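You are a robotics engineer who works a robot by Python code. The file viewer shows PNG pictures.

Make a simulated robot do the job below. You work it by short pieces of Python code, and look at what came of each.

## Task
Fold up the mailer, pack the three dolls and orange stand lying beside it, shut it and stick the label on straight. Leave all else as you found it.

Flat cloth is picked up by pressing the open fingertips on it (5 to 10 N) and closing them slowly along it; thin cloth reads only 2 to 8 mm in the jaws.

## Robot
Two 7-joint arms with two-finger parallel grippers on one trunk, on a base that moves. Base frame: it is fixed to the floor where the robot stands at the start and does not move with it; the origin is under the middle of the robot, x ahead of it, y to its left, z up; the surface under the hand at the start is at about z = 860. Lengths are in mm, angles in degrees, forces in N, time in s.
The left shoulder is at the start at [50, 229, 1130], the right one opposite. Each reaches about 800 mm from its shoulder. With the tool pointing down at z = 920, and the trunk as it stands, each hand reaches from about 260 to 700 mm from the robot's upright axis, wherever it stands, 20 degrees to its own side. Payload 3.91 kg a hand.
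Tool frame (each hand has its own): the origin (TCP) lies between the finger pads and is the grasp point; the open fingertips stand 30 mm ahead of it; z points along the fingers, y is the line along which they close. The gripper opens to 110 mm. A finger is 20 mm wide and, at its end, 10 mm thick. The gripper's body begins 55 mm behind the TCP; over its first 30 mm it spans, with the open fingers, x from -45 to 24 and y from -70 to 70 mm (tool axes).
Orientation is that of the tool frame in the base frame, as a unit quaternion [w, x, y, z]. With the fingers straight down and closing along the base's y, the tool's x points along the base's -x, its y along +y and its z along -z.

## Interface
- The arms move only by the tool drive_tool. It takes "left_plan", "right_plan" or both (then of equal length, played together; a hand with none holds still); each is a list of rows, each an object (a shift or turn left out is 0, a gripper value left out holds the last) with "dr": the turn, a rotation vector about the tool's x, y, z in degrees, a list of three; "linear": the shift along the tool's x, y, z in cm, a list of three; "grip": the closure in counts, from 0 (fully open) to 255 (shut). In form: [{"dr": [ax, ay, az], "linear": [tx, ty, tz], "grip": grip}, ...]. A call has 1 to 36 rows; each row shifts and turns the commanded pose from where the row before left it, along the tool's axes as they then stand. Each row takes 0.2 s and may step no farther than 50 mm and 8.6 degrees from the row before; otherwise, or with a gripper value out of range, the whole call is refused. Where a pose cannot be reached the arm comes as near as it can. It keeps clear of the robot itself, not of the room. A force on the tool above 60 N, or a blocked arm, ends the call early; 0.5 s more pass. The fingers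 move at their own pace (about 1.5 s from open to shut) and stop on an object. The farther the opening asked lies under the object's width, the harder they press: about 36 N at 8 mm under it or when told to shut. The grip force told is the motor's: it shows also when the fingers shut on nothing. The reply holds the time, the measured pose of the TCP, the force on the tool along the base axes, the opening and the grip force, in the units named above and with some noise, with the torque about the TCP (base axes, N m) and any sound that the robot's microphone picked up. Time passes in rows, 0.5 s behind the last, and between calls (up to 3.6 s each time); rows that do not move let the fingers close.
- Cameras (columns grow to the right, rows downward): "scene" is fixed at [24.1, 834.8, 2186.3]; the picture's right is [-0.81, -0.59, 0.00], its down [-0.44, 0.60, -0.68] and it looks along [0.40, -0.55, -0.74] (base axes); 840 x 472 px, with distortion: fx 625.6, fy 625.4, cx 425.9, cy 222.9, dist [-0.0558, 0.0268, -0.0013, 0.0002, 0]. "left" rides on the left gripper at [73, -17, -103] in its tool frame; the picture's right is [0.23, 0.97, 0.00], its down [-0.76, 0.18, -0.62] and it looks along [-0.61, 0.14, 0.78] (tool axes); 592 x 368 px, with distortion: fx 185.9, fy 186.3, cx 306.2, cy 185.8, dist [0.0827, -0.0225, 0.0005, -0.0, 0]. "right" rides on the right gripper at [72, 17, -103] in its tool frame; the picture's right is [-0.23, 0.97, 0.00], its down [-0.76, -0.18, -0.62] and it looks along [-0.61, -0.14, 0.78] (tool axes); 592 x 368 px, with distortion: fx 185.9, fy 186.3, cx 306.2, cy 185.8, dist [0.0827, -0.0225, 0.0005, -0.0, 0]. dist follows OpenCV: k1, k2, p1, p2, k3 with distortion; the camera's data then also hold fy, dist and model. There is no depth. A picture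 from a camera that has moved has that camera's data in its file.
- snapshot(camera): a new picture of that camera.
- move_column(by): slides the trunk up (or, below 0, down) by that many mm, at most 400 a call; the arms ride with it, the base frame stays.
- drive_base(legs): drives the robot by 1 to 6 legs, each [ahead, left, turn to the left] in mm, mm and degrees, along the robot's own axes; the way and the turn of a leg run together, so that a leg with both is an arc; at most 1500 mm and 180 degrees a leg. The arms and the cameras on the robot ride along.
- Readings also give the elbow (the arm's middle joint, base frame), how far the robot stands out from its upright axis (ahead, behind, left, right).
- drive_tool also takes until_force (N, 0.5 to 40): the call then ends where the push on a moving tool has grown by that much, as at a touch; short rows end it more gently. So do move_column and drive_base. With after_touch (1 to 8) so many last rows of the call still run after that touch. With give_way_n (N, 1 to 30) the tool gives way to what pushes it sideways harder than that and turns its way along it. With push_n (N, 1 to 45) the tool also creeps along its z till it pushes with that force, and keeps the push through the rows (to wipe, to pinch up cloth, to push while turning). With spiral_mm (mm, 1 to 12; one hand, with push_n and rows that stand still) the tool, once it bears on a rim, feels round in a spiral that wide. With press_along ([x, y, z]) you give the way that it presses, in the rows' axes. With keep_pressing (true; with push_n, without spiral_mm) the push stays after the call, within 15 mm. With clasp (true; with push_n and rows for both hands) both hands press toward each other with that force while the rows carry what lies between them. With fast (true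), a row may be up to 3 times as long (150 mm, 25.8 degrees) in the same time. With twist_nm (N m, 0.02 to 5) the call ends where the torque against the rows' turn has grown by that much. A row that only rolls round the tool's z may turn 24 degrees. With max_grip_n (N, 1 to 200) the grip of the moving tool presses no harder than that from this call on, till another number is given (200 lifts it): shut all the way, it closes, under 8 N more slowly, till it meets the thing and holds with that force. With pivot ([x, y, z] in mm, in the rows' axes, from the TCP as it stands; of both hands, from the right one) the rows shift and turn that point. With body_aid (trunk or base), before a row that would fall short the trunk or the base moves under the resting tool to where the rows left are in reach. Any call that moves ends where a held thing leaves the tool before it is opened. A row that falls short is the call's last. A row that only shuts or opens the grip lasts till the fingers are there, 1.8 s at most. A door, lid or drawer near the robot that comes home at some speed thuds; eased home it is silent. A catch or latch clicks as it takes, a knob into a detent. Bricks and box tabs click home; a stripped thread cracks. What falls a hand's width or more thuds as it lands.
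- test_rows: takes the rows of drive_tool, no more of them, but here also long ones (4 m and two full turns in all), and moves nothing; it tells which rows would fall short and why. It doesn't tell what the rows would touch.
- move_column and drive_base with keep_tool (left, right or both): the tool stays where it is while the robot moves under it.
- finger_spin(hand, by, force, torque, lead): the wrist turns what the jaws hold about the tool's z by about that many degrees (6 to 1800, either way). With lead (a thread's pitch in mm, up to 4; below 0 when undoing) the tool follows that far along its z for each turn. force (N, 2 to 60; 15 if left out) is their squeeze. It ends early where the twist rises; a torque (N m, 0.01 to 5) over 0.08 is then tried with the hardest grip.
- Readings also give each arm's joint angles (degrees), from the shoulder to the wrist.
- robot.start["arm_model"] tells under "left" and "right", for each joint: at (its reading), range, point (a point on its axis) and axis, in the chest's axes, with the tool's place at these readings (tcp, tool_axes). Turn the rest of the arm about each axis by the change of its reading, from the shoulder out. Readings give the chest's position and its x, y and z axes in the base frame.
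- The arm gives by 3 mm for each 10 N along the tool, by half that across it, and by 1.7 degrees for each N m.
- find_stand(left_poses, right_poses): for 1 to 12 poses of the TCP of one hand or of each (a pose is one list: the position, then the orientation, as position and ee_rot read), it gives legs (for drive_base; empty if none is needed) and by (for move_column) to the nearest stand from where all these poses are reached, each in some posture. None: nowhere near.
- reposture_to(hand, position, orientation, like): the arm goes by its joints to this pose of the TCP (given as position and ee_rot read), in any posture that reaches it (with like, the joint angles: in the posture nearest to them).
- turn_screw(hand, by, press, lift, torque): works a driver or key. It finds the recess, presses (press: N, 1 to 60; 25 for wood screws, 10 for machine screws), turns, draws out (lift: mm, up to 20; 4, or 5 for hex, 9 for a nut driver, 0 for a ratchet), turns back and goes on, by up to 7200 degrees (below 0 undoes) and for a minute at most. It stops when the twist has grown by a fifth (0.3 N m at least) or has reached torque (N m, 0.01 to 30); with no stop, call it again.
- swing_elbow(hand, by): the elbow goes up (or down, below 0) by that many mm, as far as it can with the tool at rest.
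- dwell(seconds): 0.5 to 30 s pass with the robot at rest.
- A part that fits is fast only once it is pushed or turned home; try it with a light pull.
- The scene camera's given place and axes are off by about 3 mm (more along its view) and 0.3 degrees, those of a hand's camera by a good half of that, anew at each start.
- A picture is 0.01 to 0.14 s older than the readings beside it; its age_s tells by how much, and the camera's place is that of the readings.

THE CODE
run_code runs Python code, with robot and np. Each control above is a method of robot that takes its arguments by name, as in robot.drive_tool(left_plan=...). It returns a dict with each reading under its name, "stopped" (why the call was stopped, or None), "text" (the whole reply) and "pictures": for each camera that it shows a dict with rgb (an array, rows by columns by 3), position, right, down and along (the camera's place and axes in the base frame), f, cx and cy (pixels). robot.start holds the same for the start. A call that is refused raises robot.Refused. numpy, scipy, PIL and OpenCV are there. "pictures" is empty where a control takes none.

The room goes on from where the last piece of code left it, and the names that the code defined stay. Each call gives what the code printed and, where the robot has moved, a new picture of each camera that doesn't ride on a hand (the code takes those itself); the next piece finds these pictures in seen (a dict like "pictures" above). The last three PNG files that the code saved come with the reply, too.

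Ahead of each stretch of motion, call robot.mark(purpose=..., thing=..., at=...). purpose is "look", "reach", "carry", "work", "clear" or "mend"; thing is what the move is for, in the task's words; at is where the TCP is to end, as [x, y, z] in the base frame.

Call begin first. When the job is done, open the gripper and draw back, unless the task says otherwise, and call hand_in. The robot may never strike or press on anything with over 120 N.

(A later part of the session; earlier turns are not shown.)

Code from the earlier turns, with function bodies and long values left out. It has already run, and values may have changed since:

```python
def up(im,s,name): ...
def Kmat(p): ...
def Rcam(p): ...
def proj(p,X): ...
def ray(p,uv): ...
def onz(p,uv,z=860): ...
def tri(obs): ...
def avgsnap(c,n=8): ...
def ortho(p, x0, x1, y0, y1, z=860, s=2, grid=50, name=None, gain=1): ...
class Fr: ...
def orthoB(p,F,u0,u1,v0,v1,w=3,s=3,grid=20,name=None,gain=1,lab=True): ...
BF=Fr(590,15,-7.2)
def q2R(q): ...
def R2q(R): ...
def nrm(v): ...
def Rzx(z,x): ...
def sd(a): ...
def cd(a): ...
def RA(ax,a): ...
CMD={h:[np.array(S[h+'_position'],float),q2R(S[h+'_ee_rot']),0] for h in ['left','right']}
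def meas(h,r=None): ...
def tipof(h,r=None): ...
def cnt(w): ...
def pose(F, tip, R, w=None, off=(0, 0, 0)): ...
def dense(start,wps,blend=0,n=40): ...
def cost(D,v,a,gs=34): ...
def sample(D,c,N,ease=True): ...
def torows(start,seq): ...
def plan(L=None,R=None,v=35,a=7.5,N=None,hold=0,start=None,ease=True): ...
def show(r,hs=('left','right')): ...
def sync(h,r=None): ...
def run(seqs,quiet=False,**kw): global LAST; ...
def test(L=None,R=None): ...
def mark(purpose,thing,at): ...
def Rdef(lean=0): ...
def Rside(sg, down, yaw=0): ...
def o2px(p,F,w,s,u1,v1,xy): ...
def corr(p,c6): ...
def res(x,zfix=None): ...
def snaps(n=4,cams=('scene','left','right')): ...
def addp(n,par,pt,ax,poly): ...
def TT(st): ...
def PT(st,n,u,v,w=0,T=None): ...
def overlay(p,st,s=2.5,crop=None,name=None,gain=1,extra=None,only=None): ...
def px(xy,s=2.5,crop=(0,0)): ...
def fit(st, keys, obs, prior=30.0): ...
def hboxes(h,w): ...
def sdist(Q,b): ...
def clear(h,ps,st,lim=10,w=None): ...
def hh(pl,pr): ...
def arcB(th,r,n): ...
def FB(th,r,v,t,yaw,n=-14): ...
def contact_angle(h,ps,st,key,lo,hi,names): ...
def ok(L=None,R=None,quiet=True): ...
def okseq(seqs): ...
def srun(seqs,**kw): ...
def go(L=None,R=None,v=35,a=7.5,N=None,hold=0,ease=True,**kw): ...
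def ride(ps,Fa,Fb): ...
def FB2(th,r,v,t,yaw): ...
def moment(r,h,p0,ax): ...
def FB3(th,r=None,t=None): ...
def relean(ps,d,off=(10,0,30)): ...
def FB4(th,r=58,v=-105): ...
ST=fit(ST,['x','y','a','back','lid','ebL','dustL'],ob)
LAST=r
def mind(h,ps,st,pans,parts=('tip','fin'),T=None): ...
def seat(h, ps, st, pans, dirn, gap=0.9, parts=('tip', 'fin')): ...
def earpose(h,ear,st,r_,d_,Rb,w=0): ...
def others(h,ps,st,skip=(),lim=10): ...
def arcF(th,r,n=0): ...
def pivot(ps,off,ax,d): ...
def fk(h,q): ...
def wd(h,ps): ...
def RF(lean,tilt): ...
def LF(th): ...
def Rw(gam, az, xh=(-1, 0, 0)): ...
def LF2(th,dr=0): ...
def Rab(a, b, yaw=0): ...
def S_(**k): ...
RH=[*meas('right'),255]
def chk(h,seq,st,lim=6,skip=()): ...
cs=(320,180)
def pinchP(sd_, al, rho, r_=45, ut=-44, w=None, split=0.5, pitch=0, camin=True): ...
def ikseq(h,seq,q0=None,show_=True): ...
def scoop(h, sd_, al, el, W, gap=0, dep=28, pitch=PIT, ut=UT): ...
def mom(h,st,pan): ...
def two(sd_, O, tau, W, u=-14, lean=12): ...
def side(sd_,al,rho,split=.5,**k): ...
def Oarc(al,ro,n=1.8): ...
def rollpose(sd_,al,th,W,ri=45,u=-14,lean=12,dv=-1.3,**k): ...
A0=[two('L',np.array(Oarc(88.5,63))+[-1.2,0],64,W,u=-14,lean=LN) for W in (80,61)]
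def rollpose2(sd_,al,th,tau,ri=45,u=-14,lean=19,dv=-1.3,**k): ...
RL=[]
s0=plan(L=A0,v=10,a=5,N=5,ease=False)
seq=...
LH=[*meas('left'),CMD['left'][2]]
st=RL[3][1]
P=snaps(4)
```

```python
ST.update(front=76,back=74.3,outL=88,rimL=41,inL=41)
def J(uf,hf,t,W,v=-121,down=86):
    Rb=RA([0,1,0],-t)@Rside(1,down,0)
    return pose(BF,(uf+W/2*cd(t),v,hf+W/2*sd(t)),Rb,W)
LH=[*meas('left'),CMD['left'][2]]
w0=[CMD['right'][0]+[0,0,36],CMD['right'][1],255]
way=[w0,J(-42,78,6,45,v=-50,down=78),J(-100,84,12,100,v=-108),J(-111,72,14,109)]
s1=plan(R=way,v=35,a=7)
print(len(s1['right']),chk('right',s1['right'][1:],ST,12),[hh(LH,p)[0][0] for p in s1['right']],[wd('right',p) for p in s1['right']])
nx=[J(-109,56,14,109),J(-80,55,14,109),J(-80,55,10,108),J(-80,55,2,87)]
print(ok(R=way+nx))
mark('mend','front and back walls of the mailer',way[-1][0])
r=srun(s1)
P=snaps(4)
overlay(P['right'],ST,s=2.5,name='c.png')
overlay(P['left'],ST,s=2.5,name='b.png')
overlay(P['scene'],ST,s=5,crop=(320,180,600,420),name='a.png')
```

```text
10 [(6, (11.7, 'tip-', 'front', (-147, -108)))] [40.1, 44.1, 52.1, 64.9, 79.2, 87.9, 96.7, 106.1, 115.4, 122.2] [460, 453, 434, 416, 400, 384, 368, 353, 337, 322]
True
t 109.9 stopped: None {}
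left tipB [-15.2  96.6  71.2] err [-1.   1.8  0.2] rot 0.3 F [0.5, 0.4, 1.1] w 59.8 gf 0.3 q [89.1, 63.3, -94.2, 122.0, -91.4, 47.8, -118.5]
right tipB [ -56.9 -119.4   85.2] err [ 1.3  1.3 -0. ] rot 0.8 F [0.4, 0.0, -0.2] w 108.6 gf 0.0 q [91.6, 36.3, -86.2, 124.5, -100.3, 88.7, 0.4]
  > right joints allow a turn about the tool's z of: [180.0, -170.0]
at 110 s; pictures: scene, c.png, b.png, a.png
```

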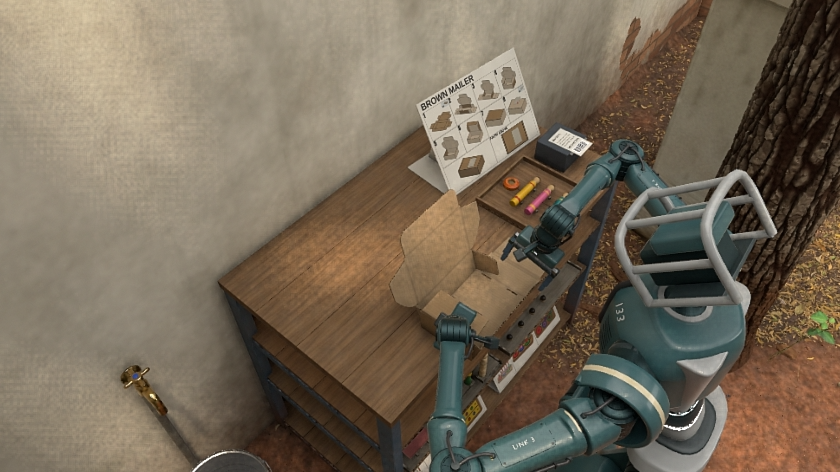

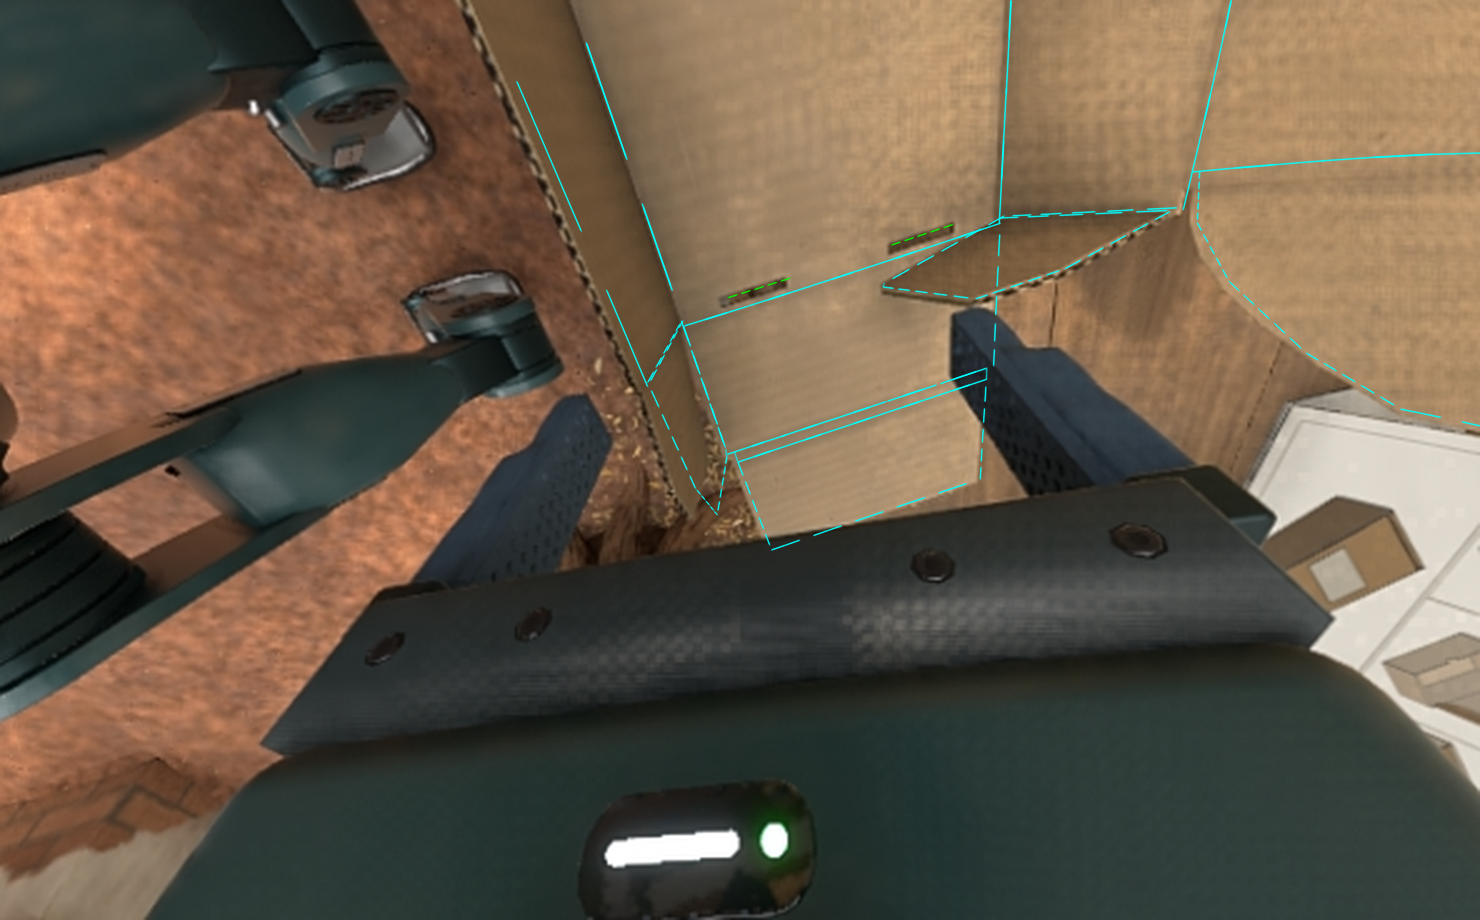

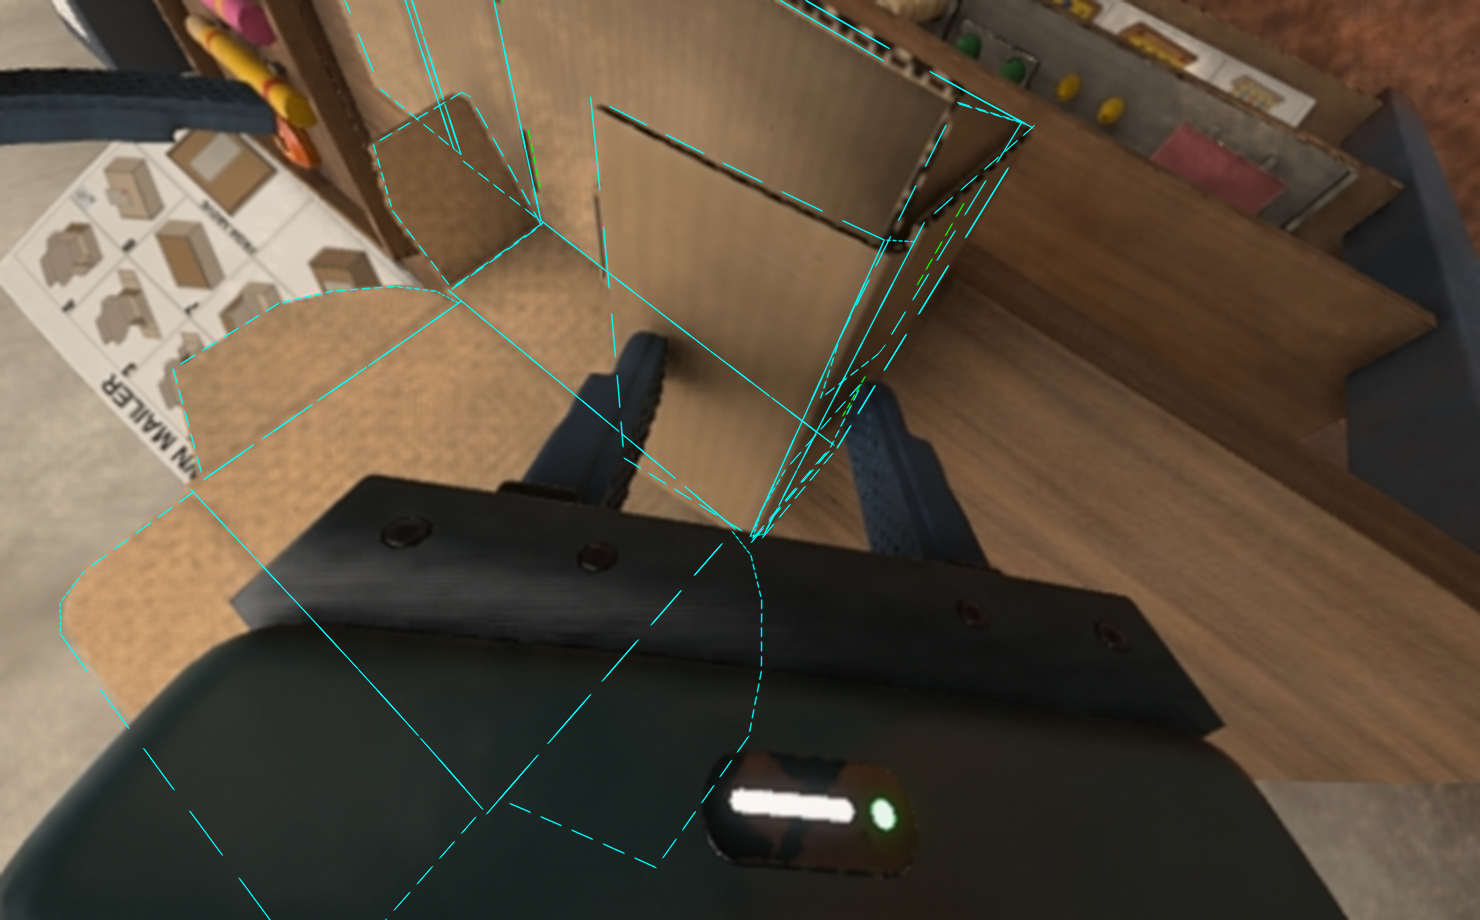

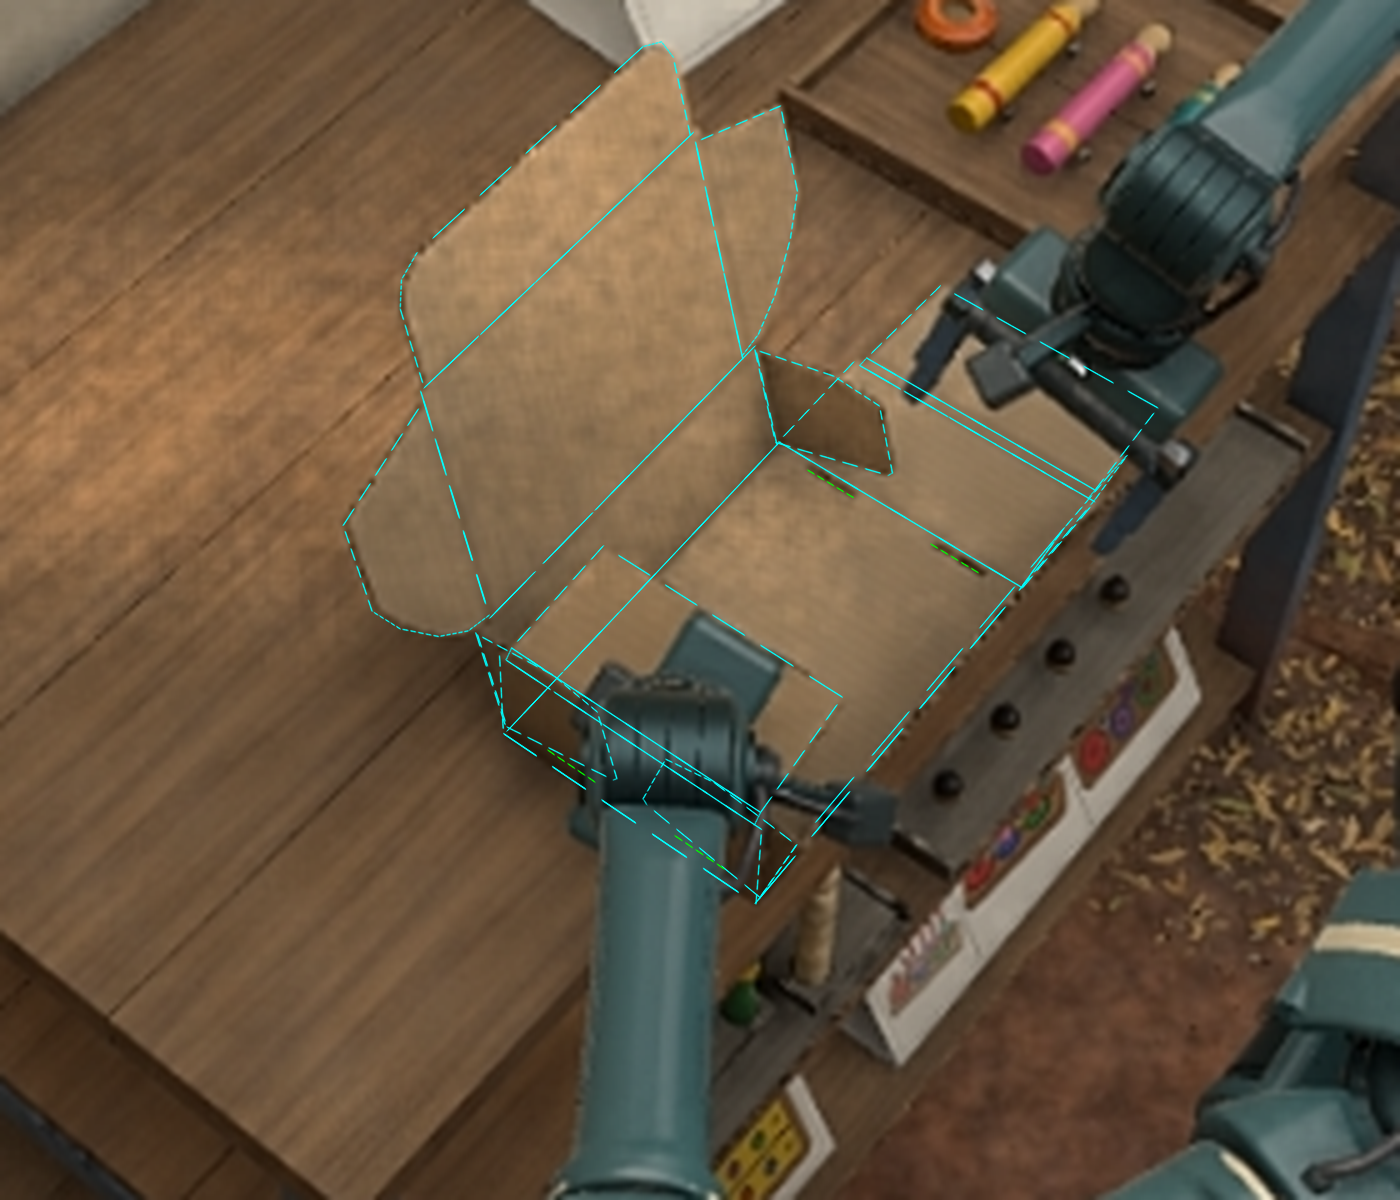

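```python
sync('right')
a1=plan(R=[J(-106,58,14,109),J(-98,55,14,109)],v=12,ease=False)['right']
a2=plan(R=[J(-80,55,14,109)],N=3,start={'right':a1[-1]},ease=False)['right']
a3=[J(-80,55,t,W) for t,W in ((12,109),(10.3,109),(8.9,104),(7.2,98.5),(4.9,93),(2.2,87.5))]
sr=a1+a2+a3
sl=plan(L=[RL[2][0]],N=2,ease=False)['left']; sl=sl+[sl[-1]]*(len(sr)-len(sl))
mark('mend','front and back walls of the mailer',sr[-1][0])
r=srun({'left':sl,'right':sr})
st=S_(front=89,back=91,rimL=35,inL=35)
P=snaps(4)
overlay(P['right'],st,s=2.5,name='c.png')
overlay(P['left'],st,s=2.5,name='b.png')
overlay(P['scene'],st,s=5,crop=(320,180,600,420),name='a.png')
```

```text
t 113.2 stopped: None {}
left tipB [-15.3  98.2  77.2] err [-1.1  1.7 -0.3] rot 0.4 F [0.3, 0.7, 1.2] w 59.8 gf 0.3 q [90.2, 66.1, -96.1, 122.6, -87.4, 42.6, -121.5]
right tipB [ -37.7 -121.5   55.9] err [-1.5 -0.4 -0.8] rot 0.2 F [0.2, 0.5, 0.1] w 87.3 gf 0.2 q [89.4, 34.4, -88.0, 111.1, -91.3, 87.3, -11.2]
  > left joints allow a turn about the tool's z of: [50.0, -290.0]
  > right joints allow a turn about the tool's z of: [180.0, -160.0]
at 113 s; pictures: scene, c.png, b.png, a.png
```

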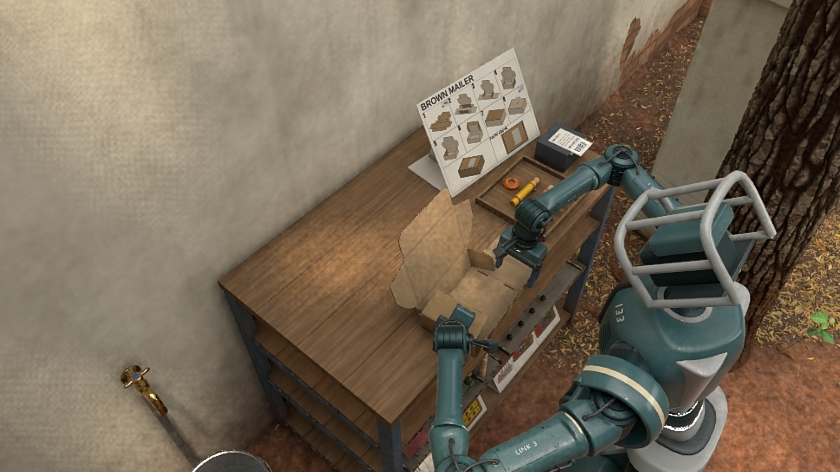

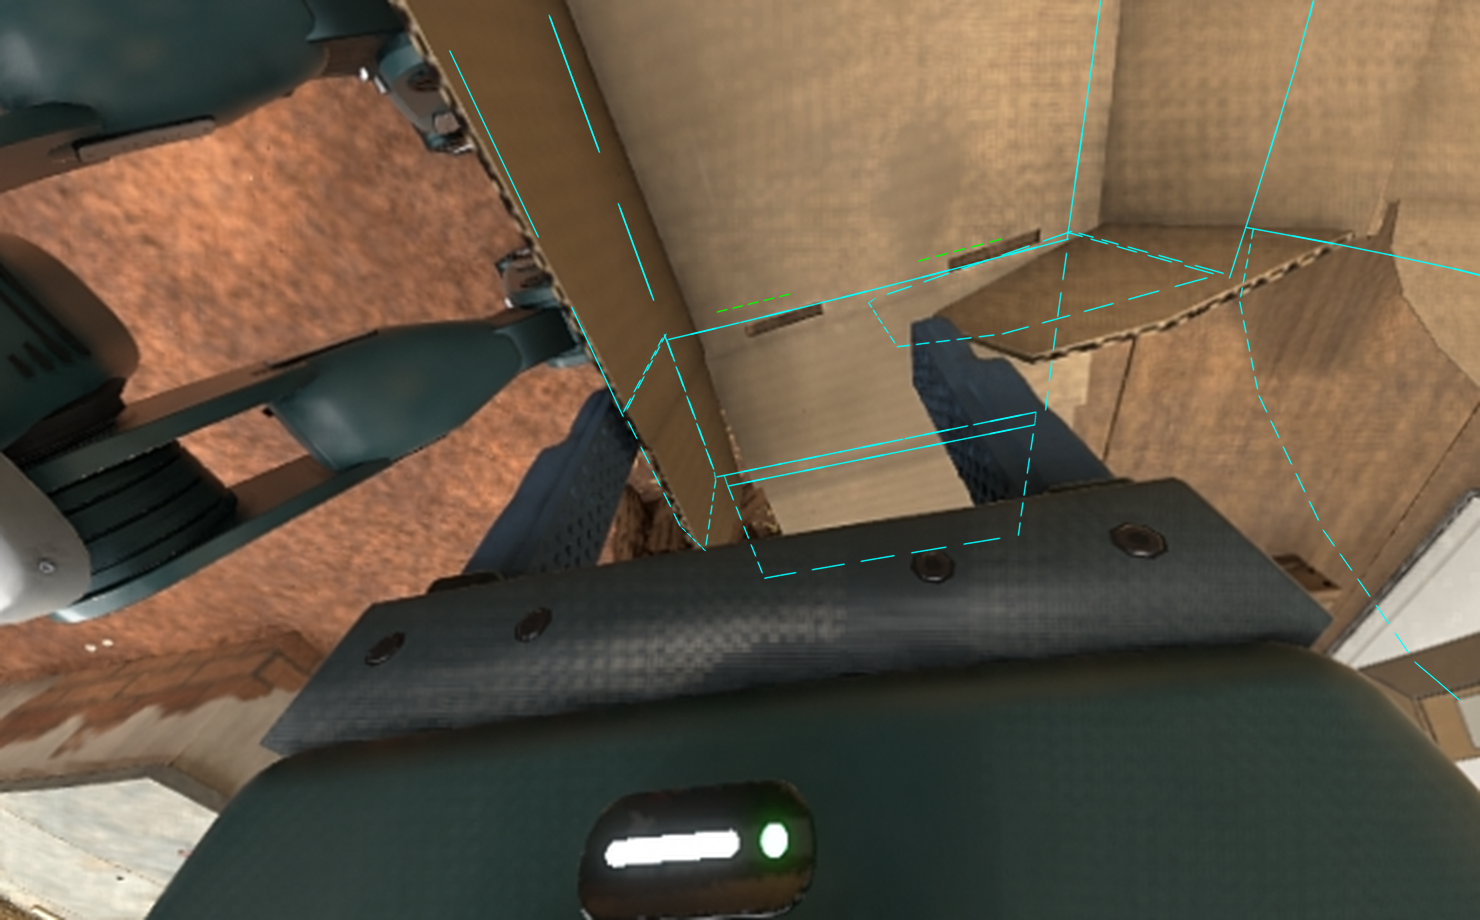

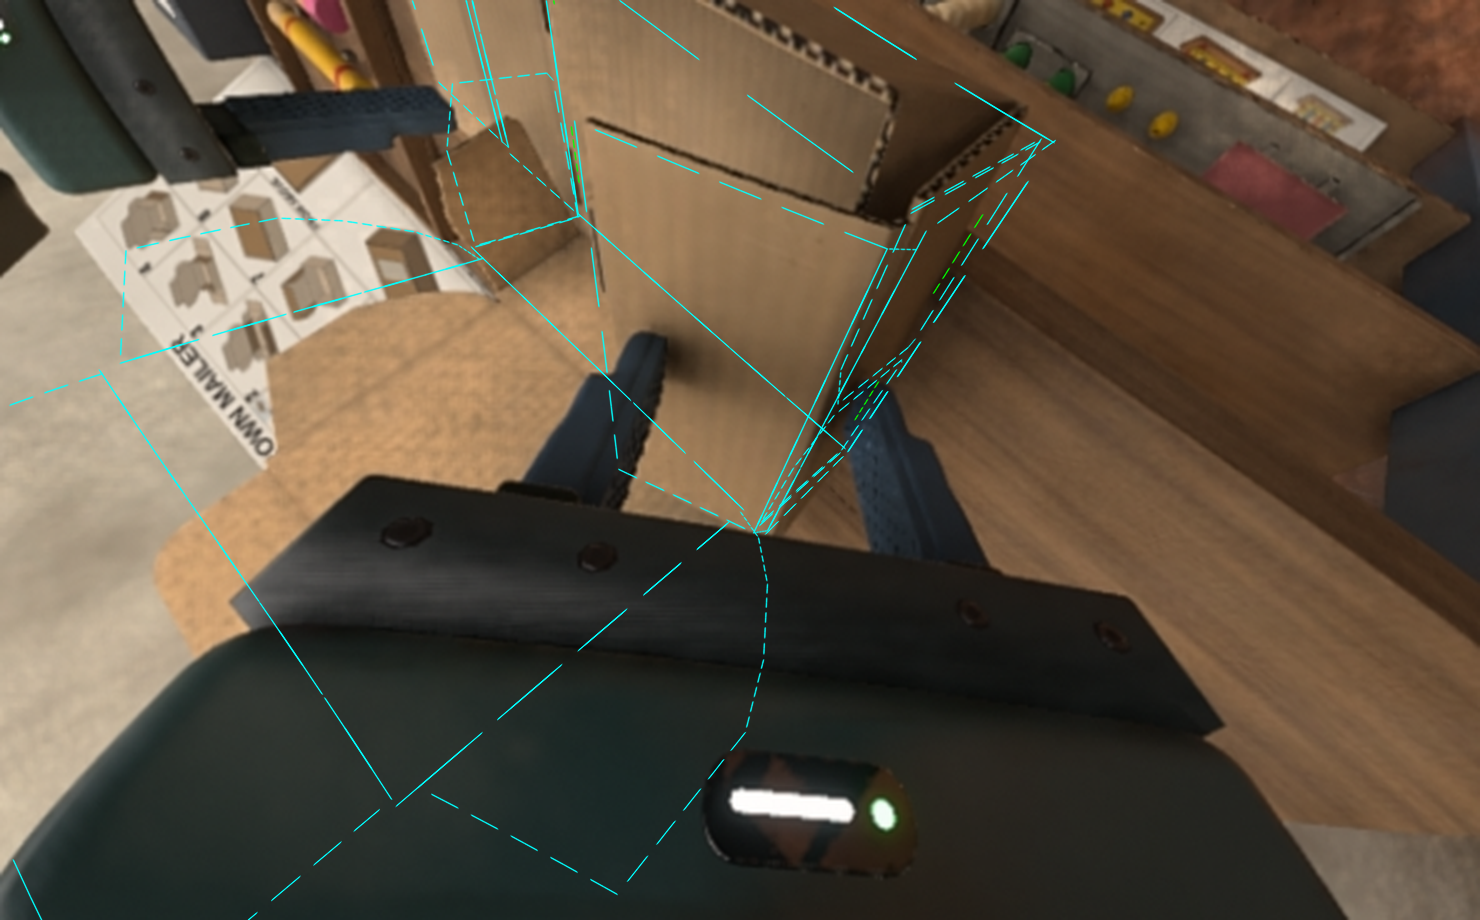

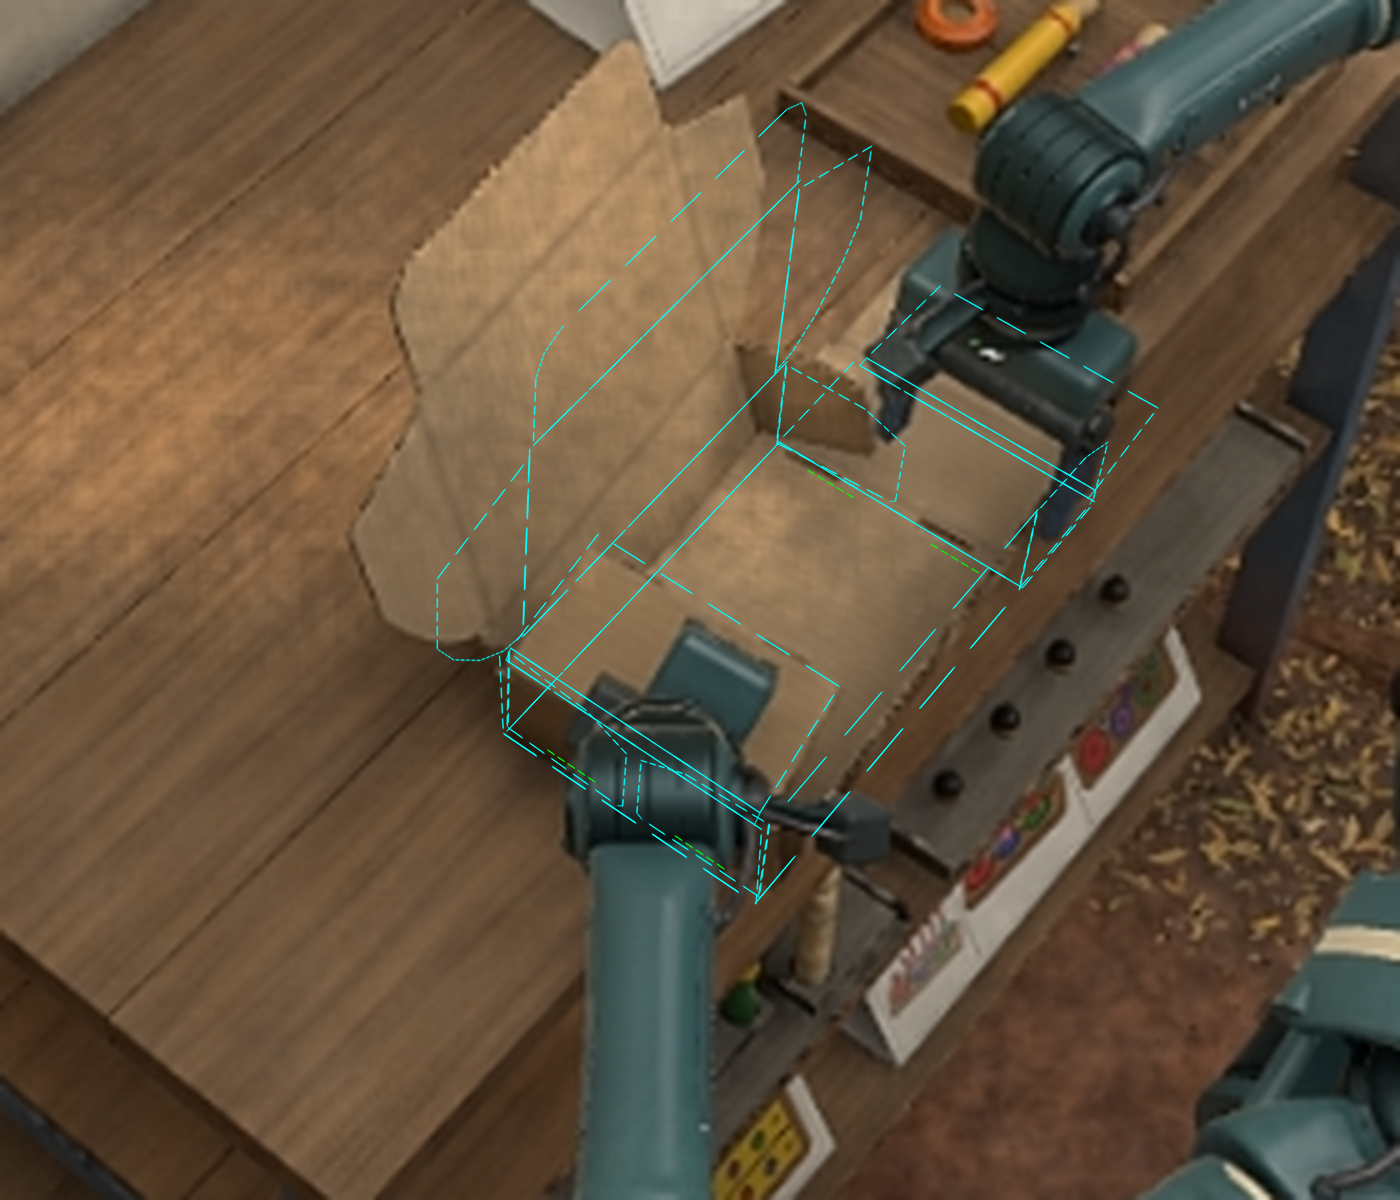

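```python
L=P['left']; Sx=P['scene']; Rr=P['right']
obs=[(Rr,'base',-56.3,-112.2,px((747,333))),(Rr,'base',-24.6,-112.2,px((822,309))),(Rr,'base',24.6,-112.2,px((949,265))),(Rr,'base',56.3,-112.2,px((1039,235))),(Rr,'ebR',129.8,-188,px((1033,359))),(Rr,'ebR',79.3,-188,px((935,314))),(Rr,'ebR',146,-115.3,px((1352,235))),
(Sx,'dustL',269,170,px((351,540),5,cs)),(Sx,'dustR',269,-170,px((745,95),5,cs)),
(L,'inL',-70.8,265.8,px((587,121))),(L,'outL',-77.5,118.3,px((1024,112))),(L,'outL',-77.5,189.5,px((915,198))),(L,'efL',-146,115.3,px((893,95)))]
st=fit(S_(rimL=35,inL=35,a=2,x=465),['x','y','a','front','back','ebR','outL','rimL','inL'],obs,prior=10)
ST.update(st); BF.set(ST['x'],ST['y'],ST['a'],862)
overlay(Rr,ST,s=2.5,name='c.png'); overlay(L,ST,s=2.5,name='b.png'); overlay(Sx,ST,s=5,crop=(320,180,600,420),name='a.png')
for h in ('left','right'): print(h,BF.B(tipof(h)).round(1),clear(h,[*meas(h),CMD[h][2]],ST,8)[:5])
```

```text
{'x': 460.7, 'y': 28.6, 'a': 1.4, 'front': 79.6, 'back': 74.2, 'ebR': 86.1, 'outL': 82.2, 'rimL': 29.3, 'inL': 52.1} res [ 0.2 -1.   0.4 -0.8  0.7  0.5  1.1  0.7 -0.  -0.7 -4.2  1.8  6.1  0.9  0.  -1.4  1.7 -0.3 -0.6 -4.6 -0.1 -1.6  0.5  1.5  1.4  0.3]
left [-13.6 106.   77.2] [(1.8, 'tip+', 'outL', (-21, 174)), (2.0, 'tip-', 'inL', (-25, 244))]
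right [ -49.8 -111.8   55.9] [(3.1, 'tip-', 'front', (-147, -100)), (4.1, 'tip-', 'efR', (-146, -115))]
at 113 s; pictures: c.png, b.png, a.png
```

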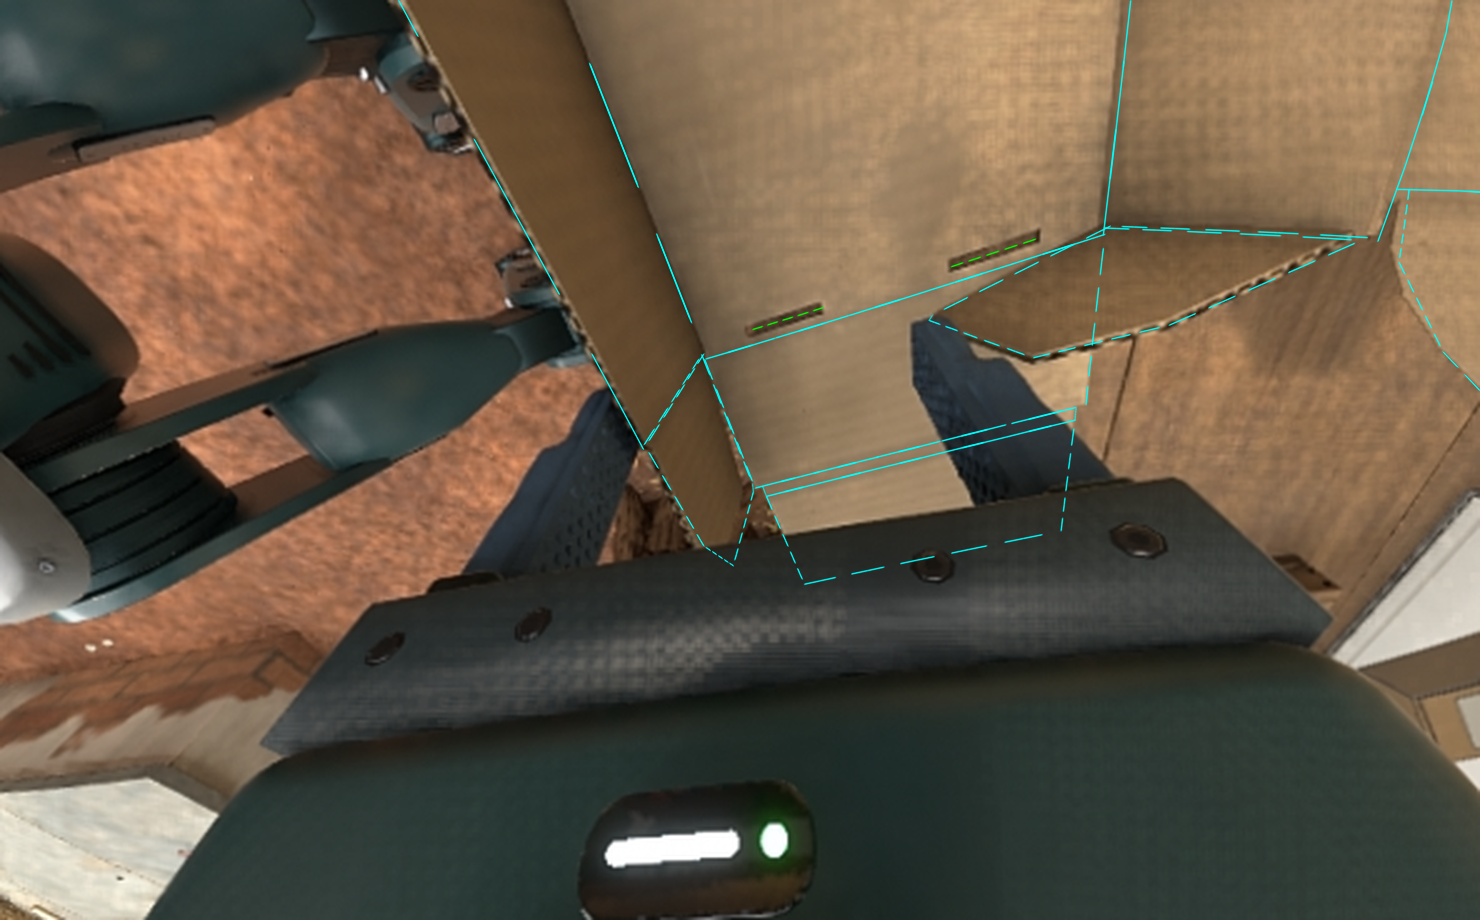

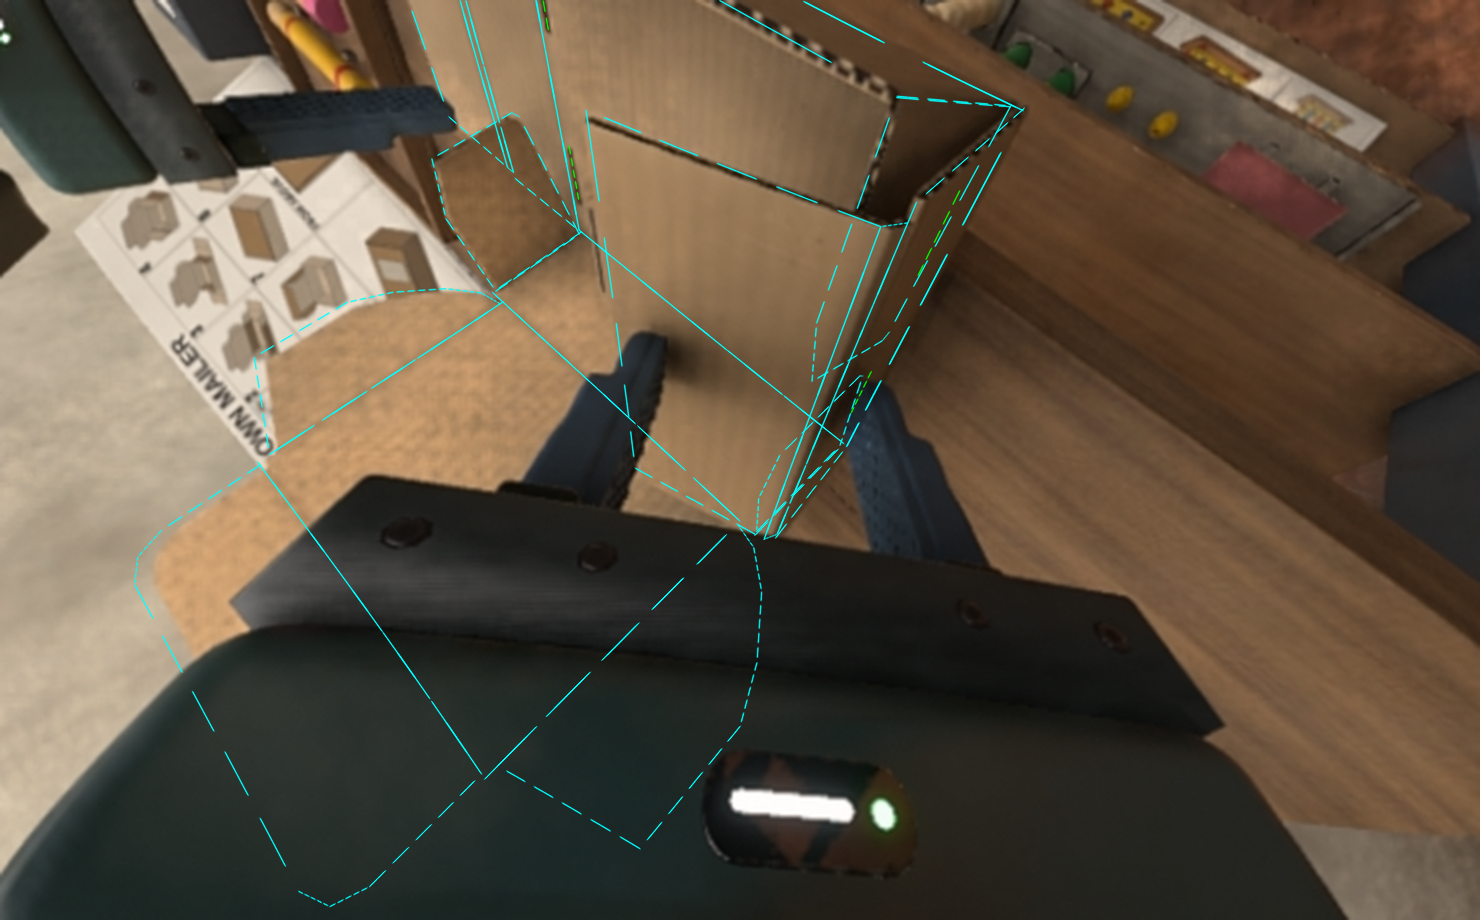

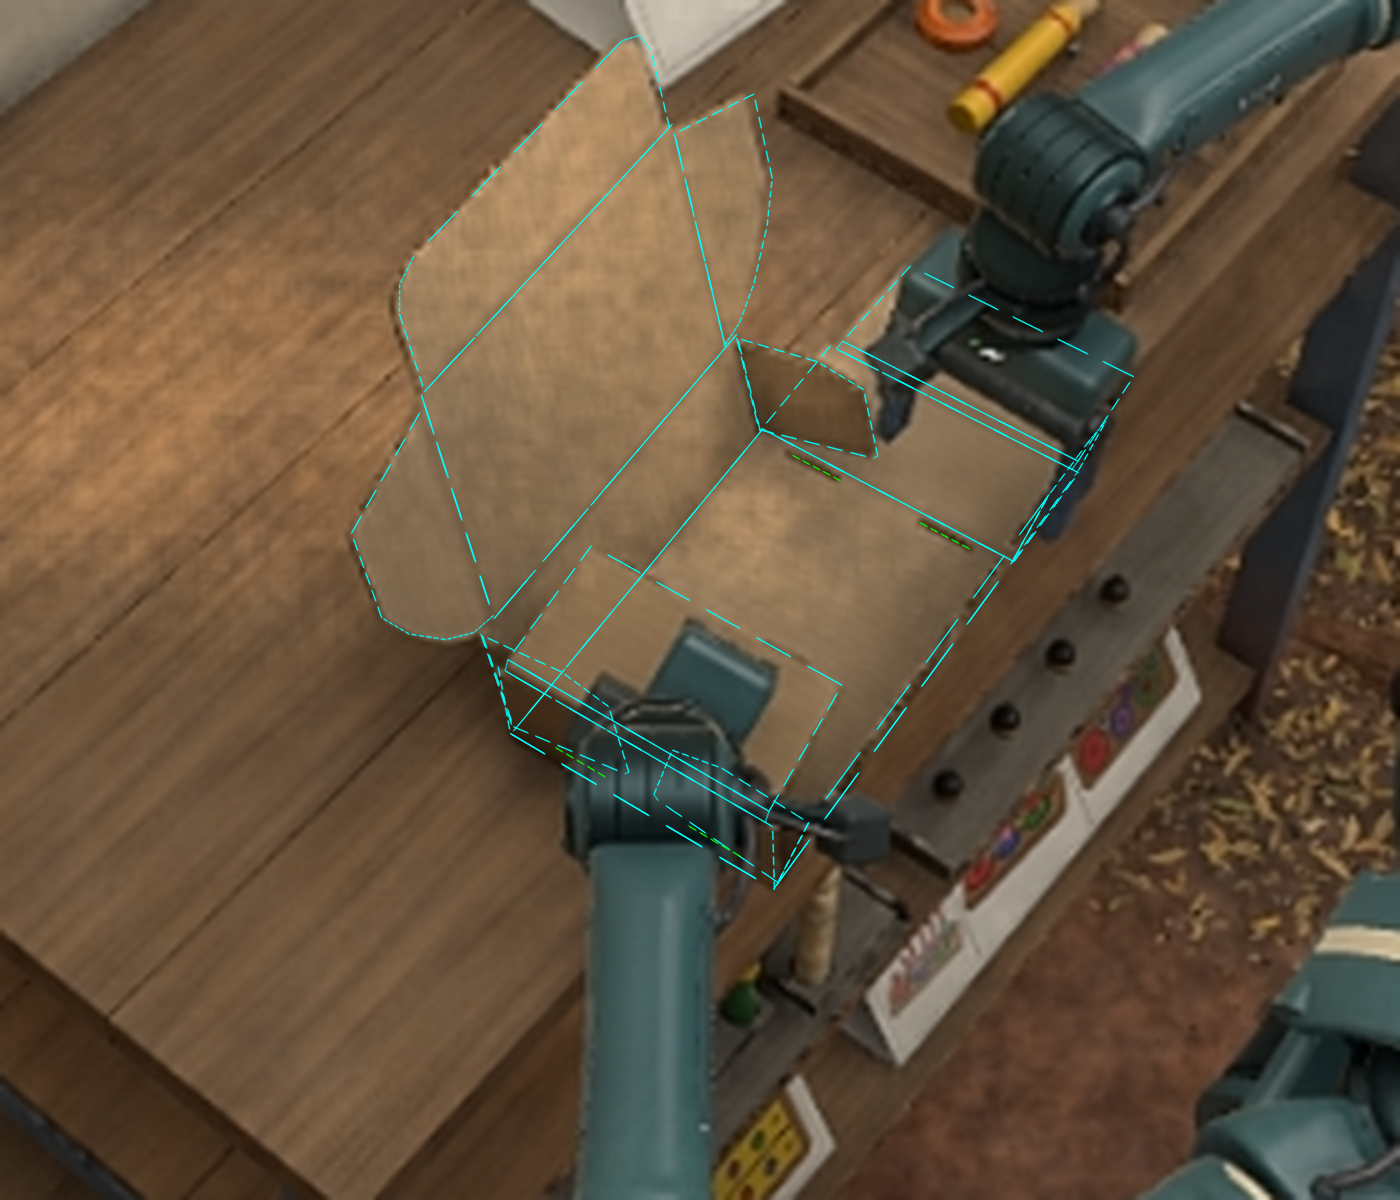

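```python
def JR(ur,hr,t,W,v=-120,down=86):
    Rb=RA([0,1,0],-t)@Rside(1,down,0)
    return pose(BF,(ur-W/2*cd(t),v,hr-W/2*sd(t)),Rb,W)
def earpt(om,r_=58.2,d=62): return 77+r_*cd(om)-d*sd(om),1.8+r_*sd(om)+d*cd(om)
sync('right')
up_=[JR(1,78,0,100,v=-116),JR(14,85,-2,109),JR(earpt(74.2)[0]-6,earpt(74.2)[1]+4,-4,109)]
a1=plan(R=up_,v=14,ease=False)['right']
a2=[JR(earpt(o)[0]-6,earpt(o)[1],t,109) for o,t in ((74.2,-5),(77.5,-5.5),(81,-6),(84.5,-6),(88,-6),(91.5,-3))]
for ps,o in zip(a2,(74.2,77.5,81,84.5,88,91.5)): print(o,clear('right',ps,S_(back=o,front=78.5),8)[:3])
print(chk('right',a1,ST,5))
mark('mend','front and back walls of the mailer',a2[-1][0])
r=srun({'right':a1+a2})
st=S_(back=91,front=79)
P=snaps(4)
overlay(P['right'],st,s=2.5,name='c.png')
overlay(P['left'],st,s=2.5,name='b.png')
overlay(P['scene'],st,s=5,crop=(320,180,600,420),name='a.png')
```

```text
74.2 [(-0.9, 'tip+', 'ebR', (136, -174))]
77.5 [(-1.1, 'tip+', 'ebR', (136, -174))]
81 [(-1.2, 'tip+', 'ebR', (136, -174))]
84.5 [(-1.3, 'tip+', 'ebR', (136, -174)), (7.3, 'tip-', 'front', (-147, -116))]
88 [(-1.4, 'tip+', 'ebR', (136, -174)), (6.5, 'tip-', 'front', (-147, -116)), (7.6, 'tip-', 'efR', (-146, -115))]
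91.5 [(-1.4, 'tip+', 'ebR', (136, -174))]
[(3, (3.0, 'tip+', 'ebR', (137, -173)))]
t 115.5 stopped: None {}
left tipB [-14.  106.1  76.7] err [-1.5  1.7 -0.8] rot 0.4 F [-0.1, 0.0, 0.2] w 59.8 gf 0.1 q [90.1, 66.1, -96.1, 122.6, -87.4, 42.5, -121.6]
right tipB [ -44.3 -121.5   61.8] err [ 2.6 -1.5  0.6] rot 0.2 F [-0.8, 0.1, 1.8] w 109.2 gf 0.1 q [89.1, 34.4, -86.5, 106.2, -85.7, 90.2, -19.4]
  > right joints allow a turn about the tool's z of: [190.0, -150.0]
at 116 s; pictures: scene, c.png, b.png, a.png
```

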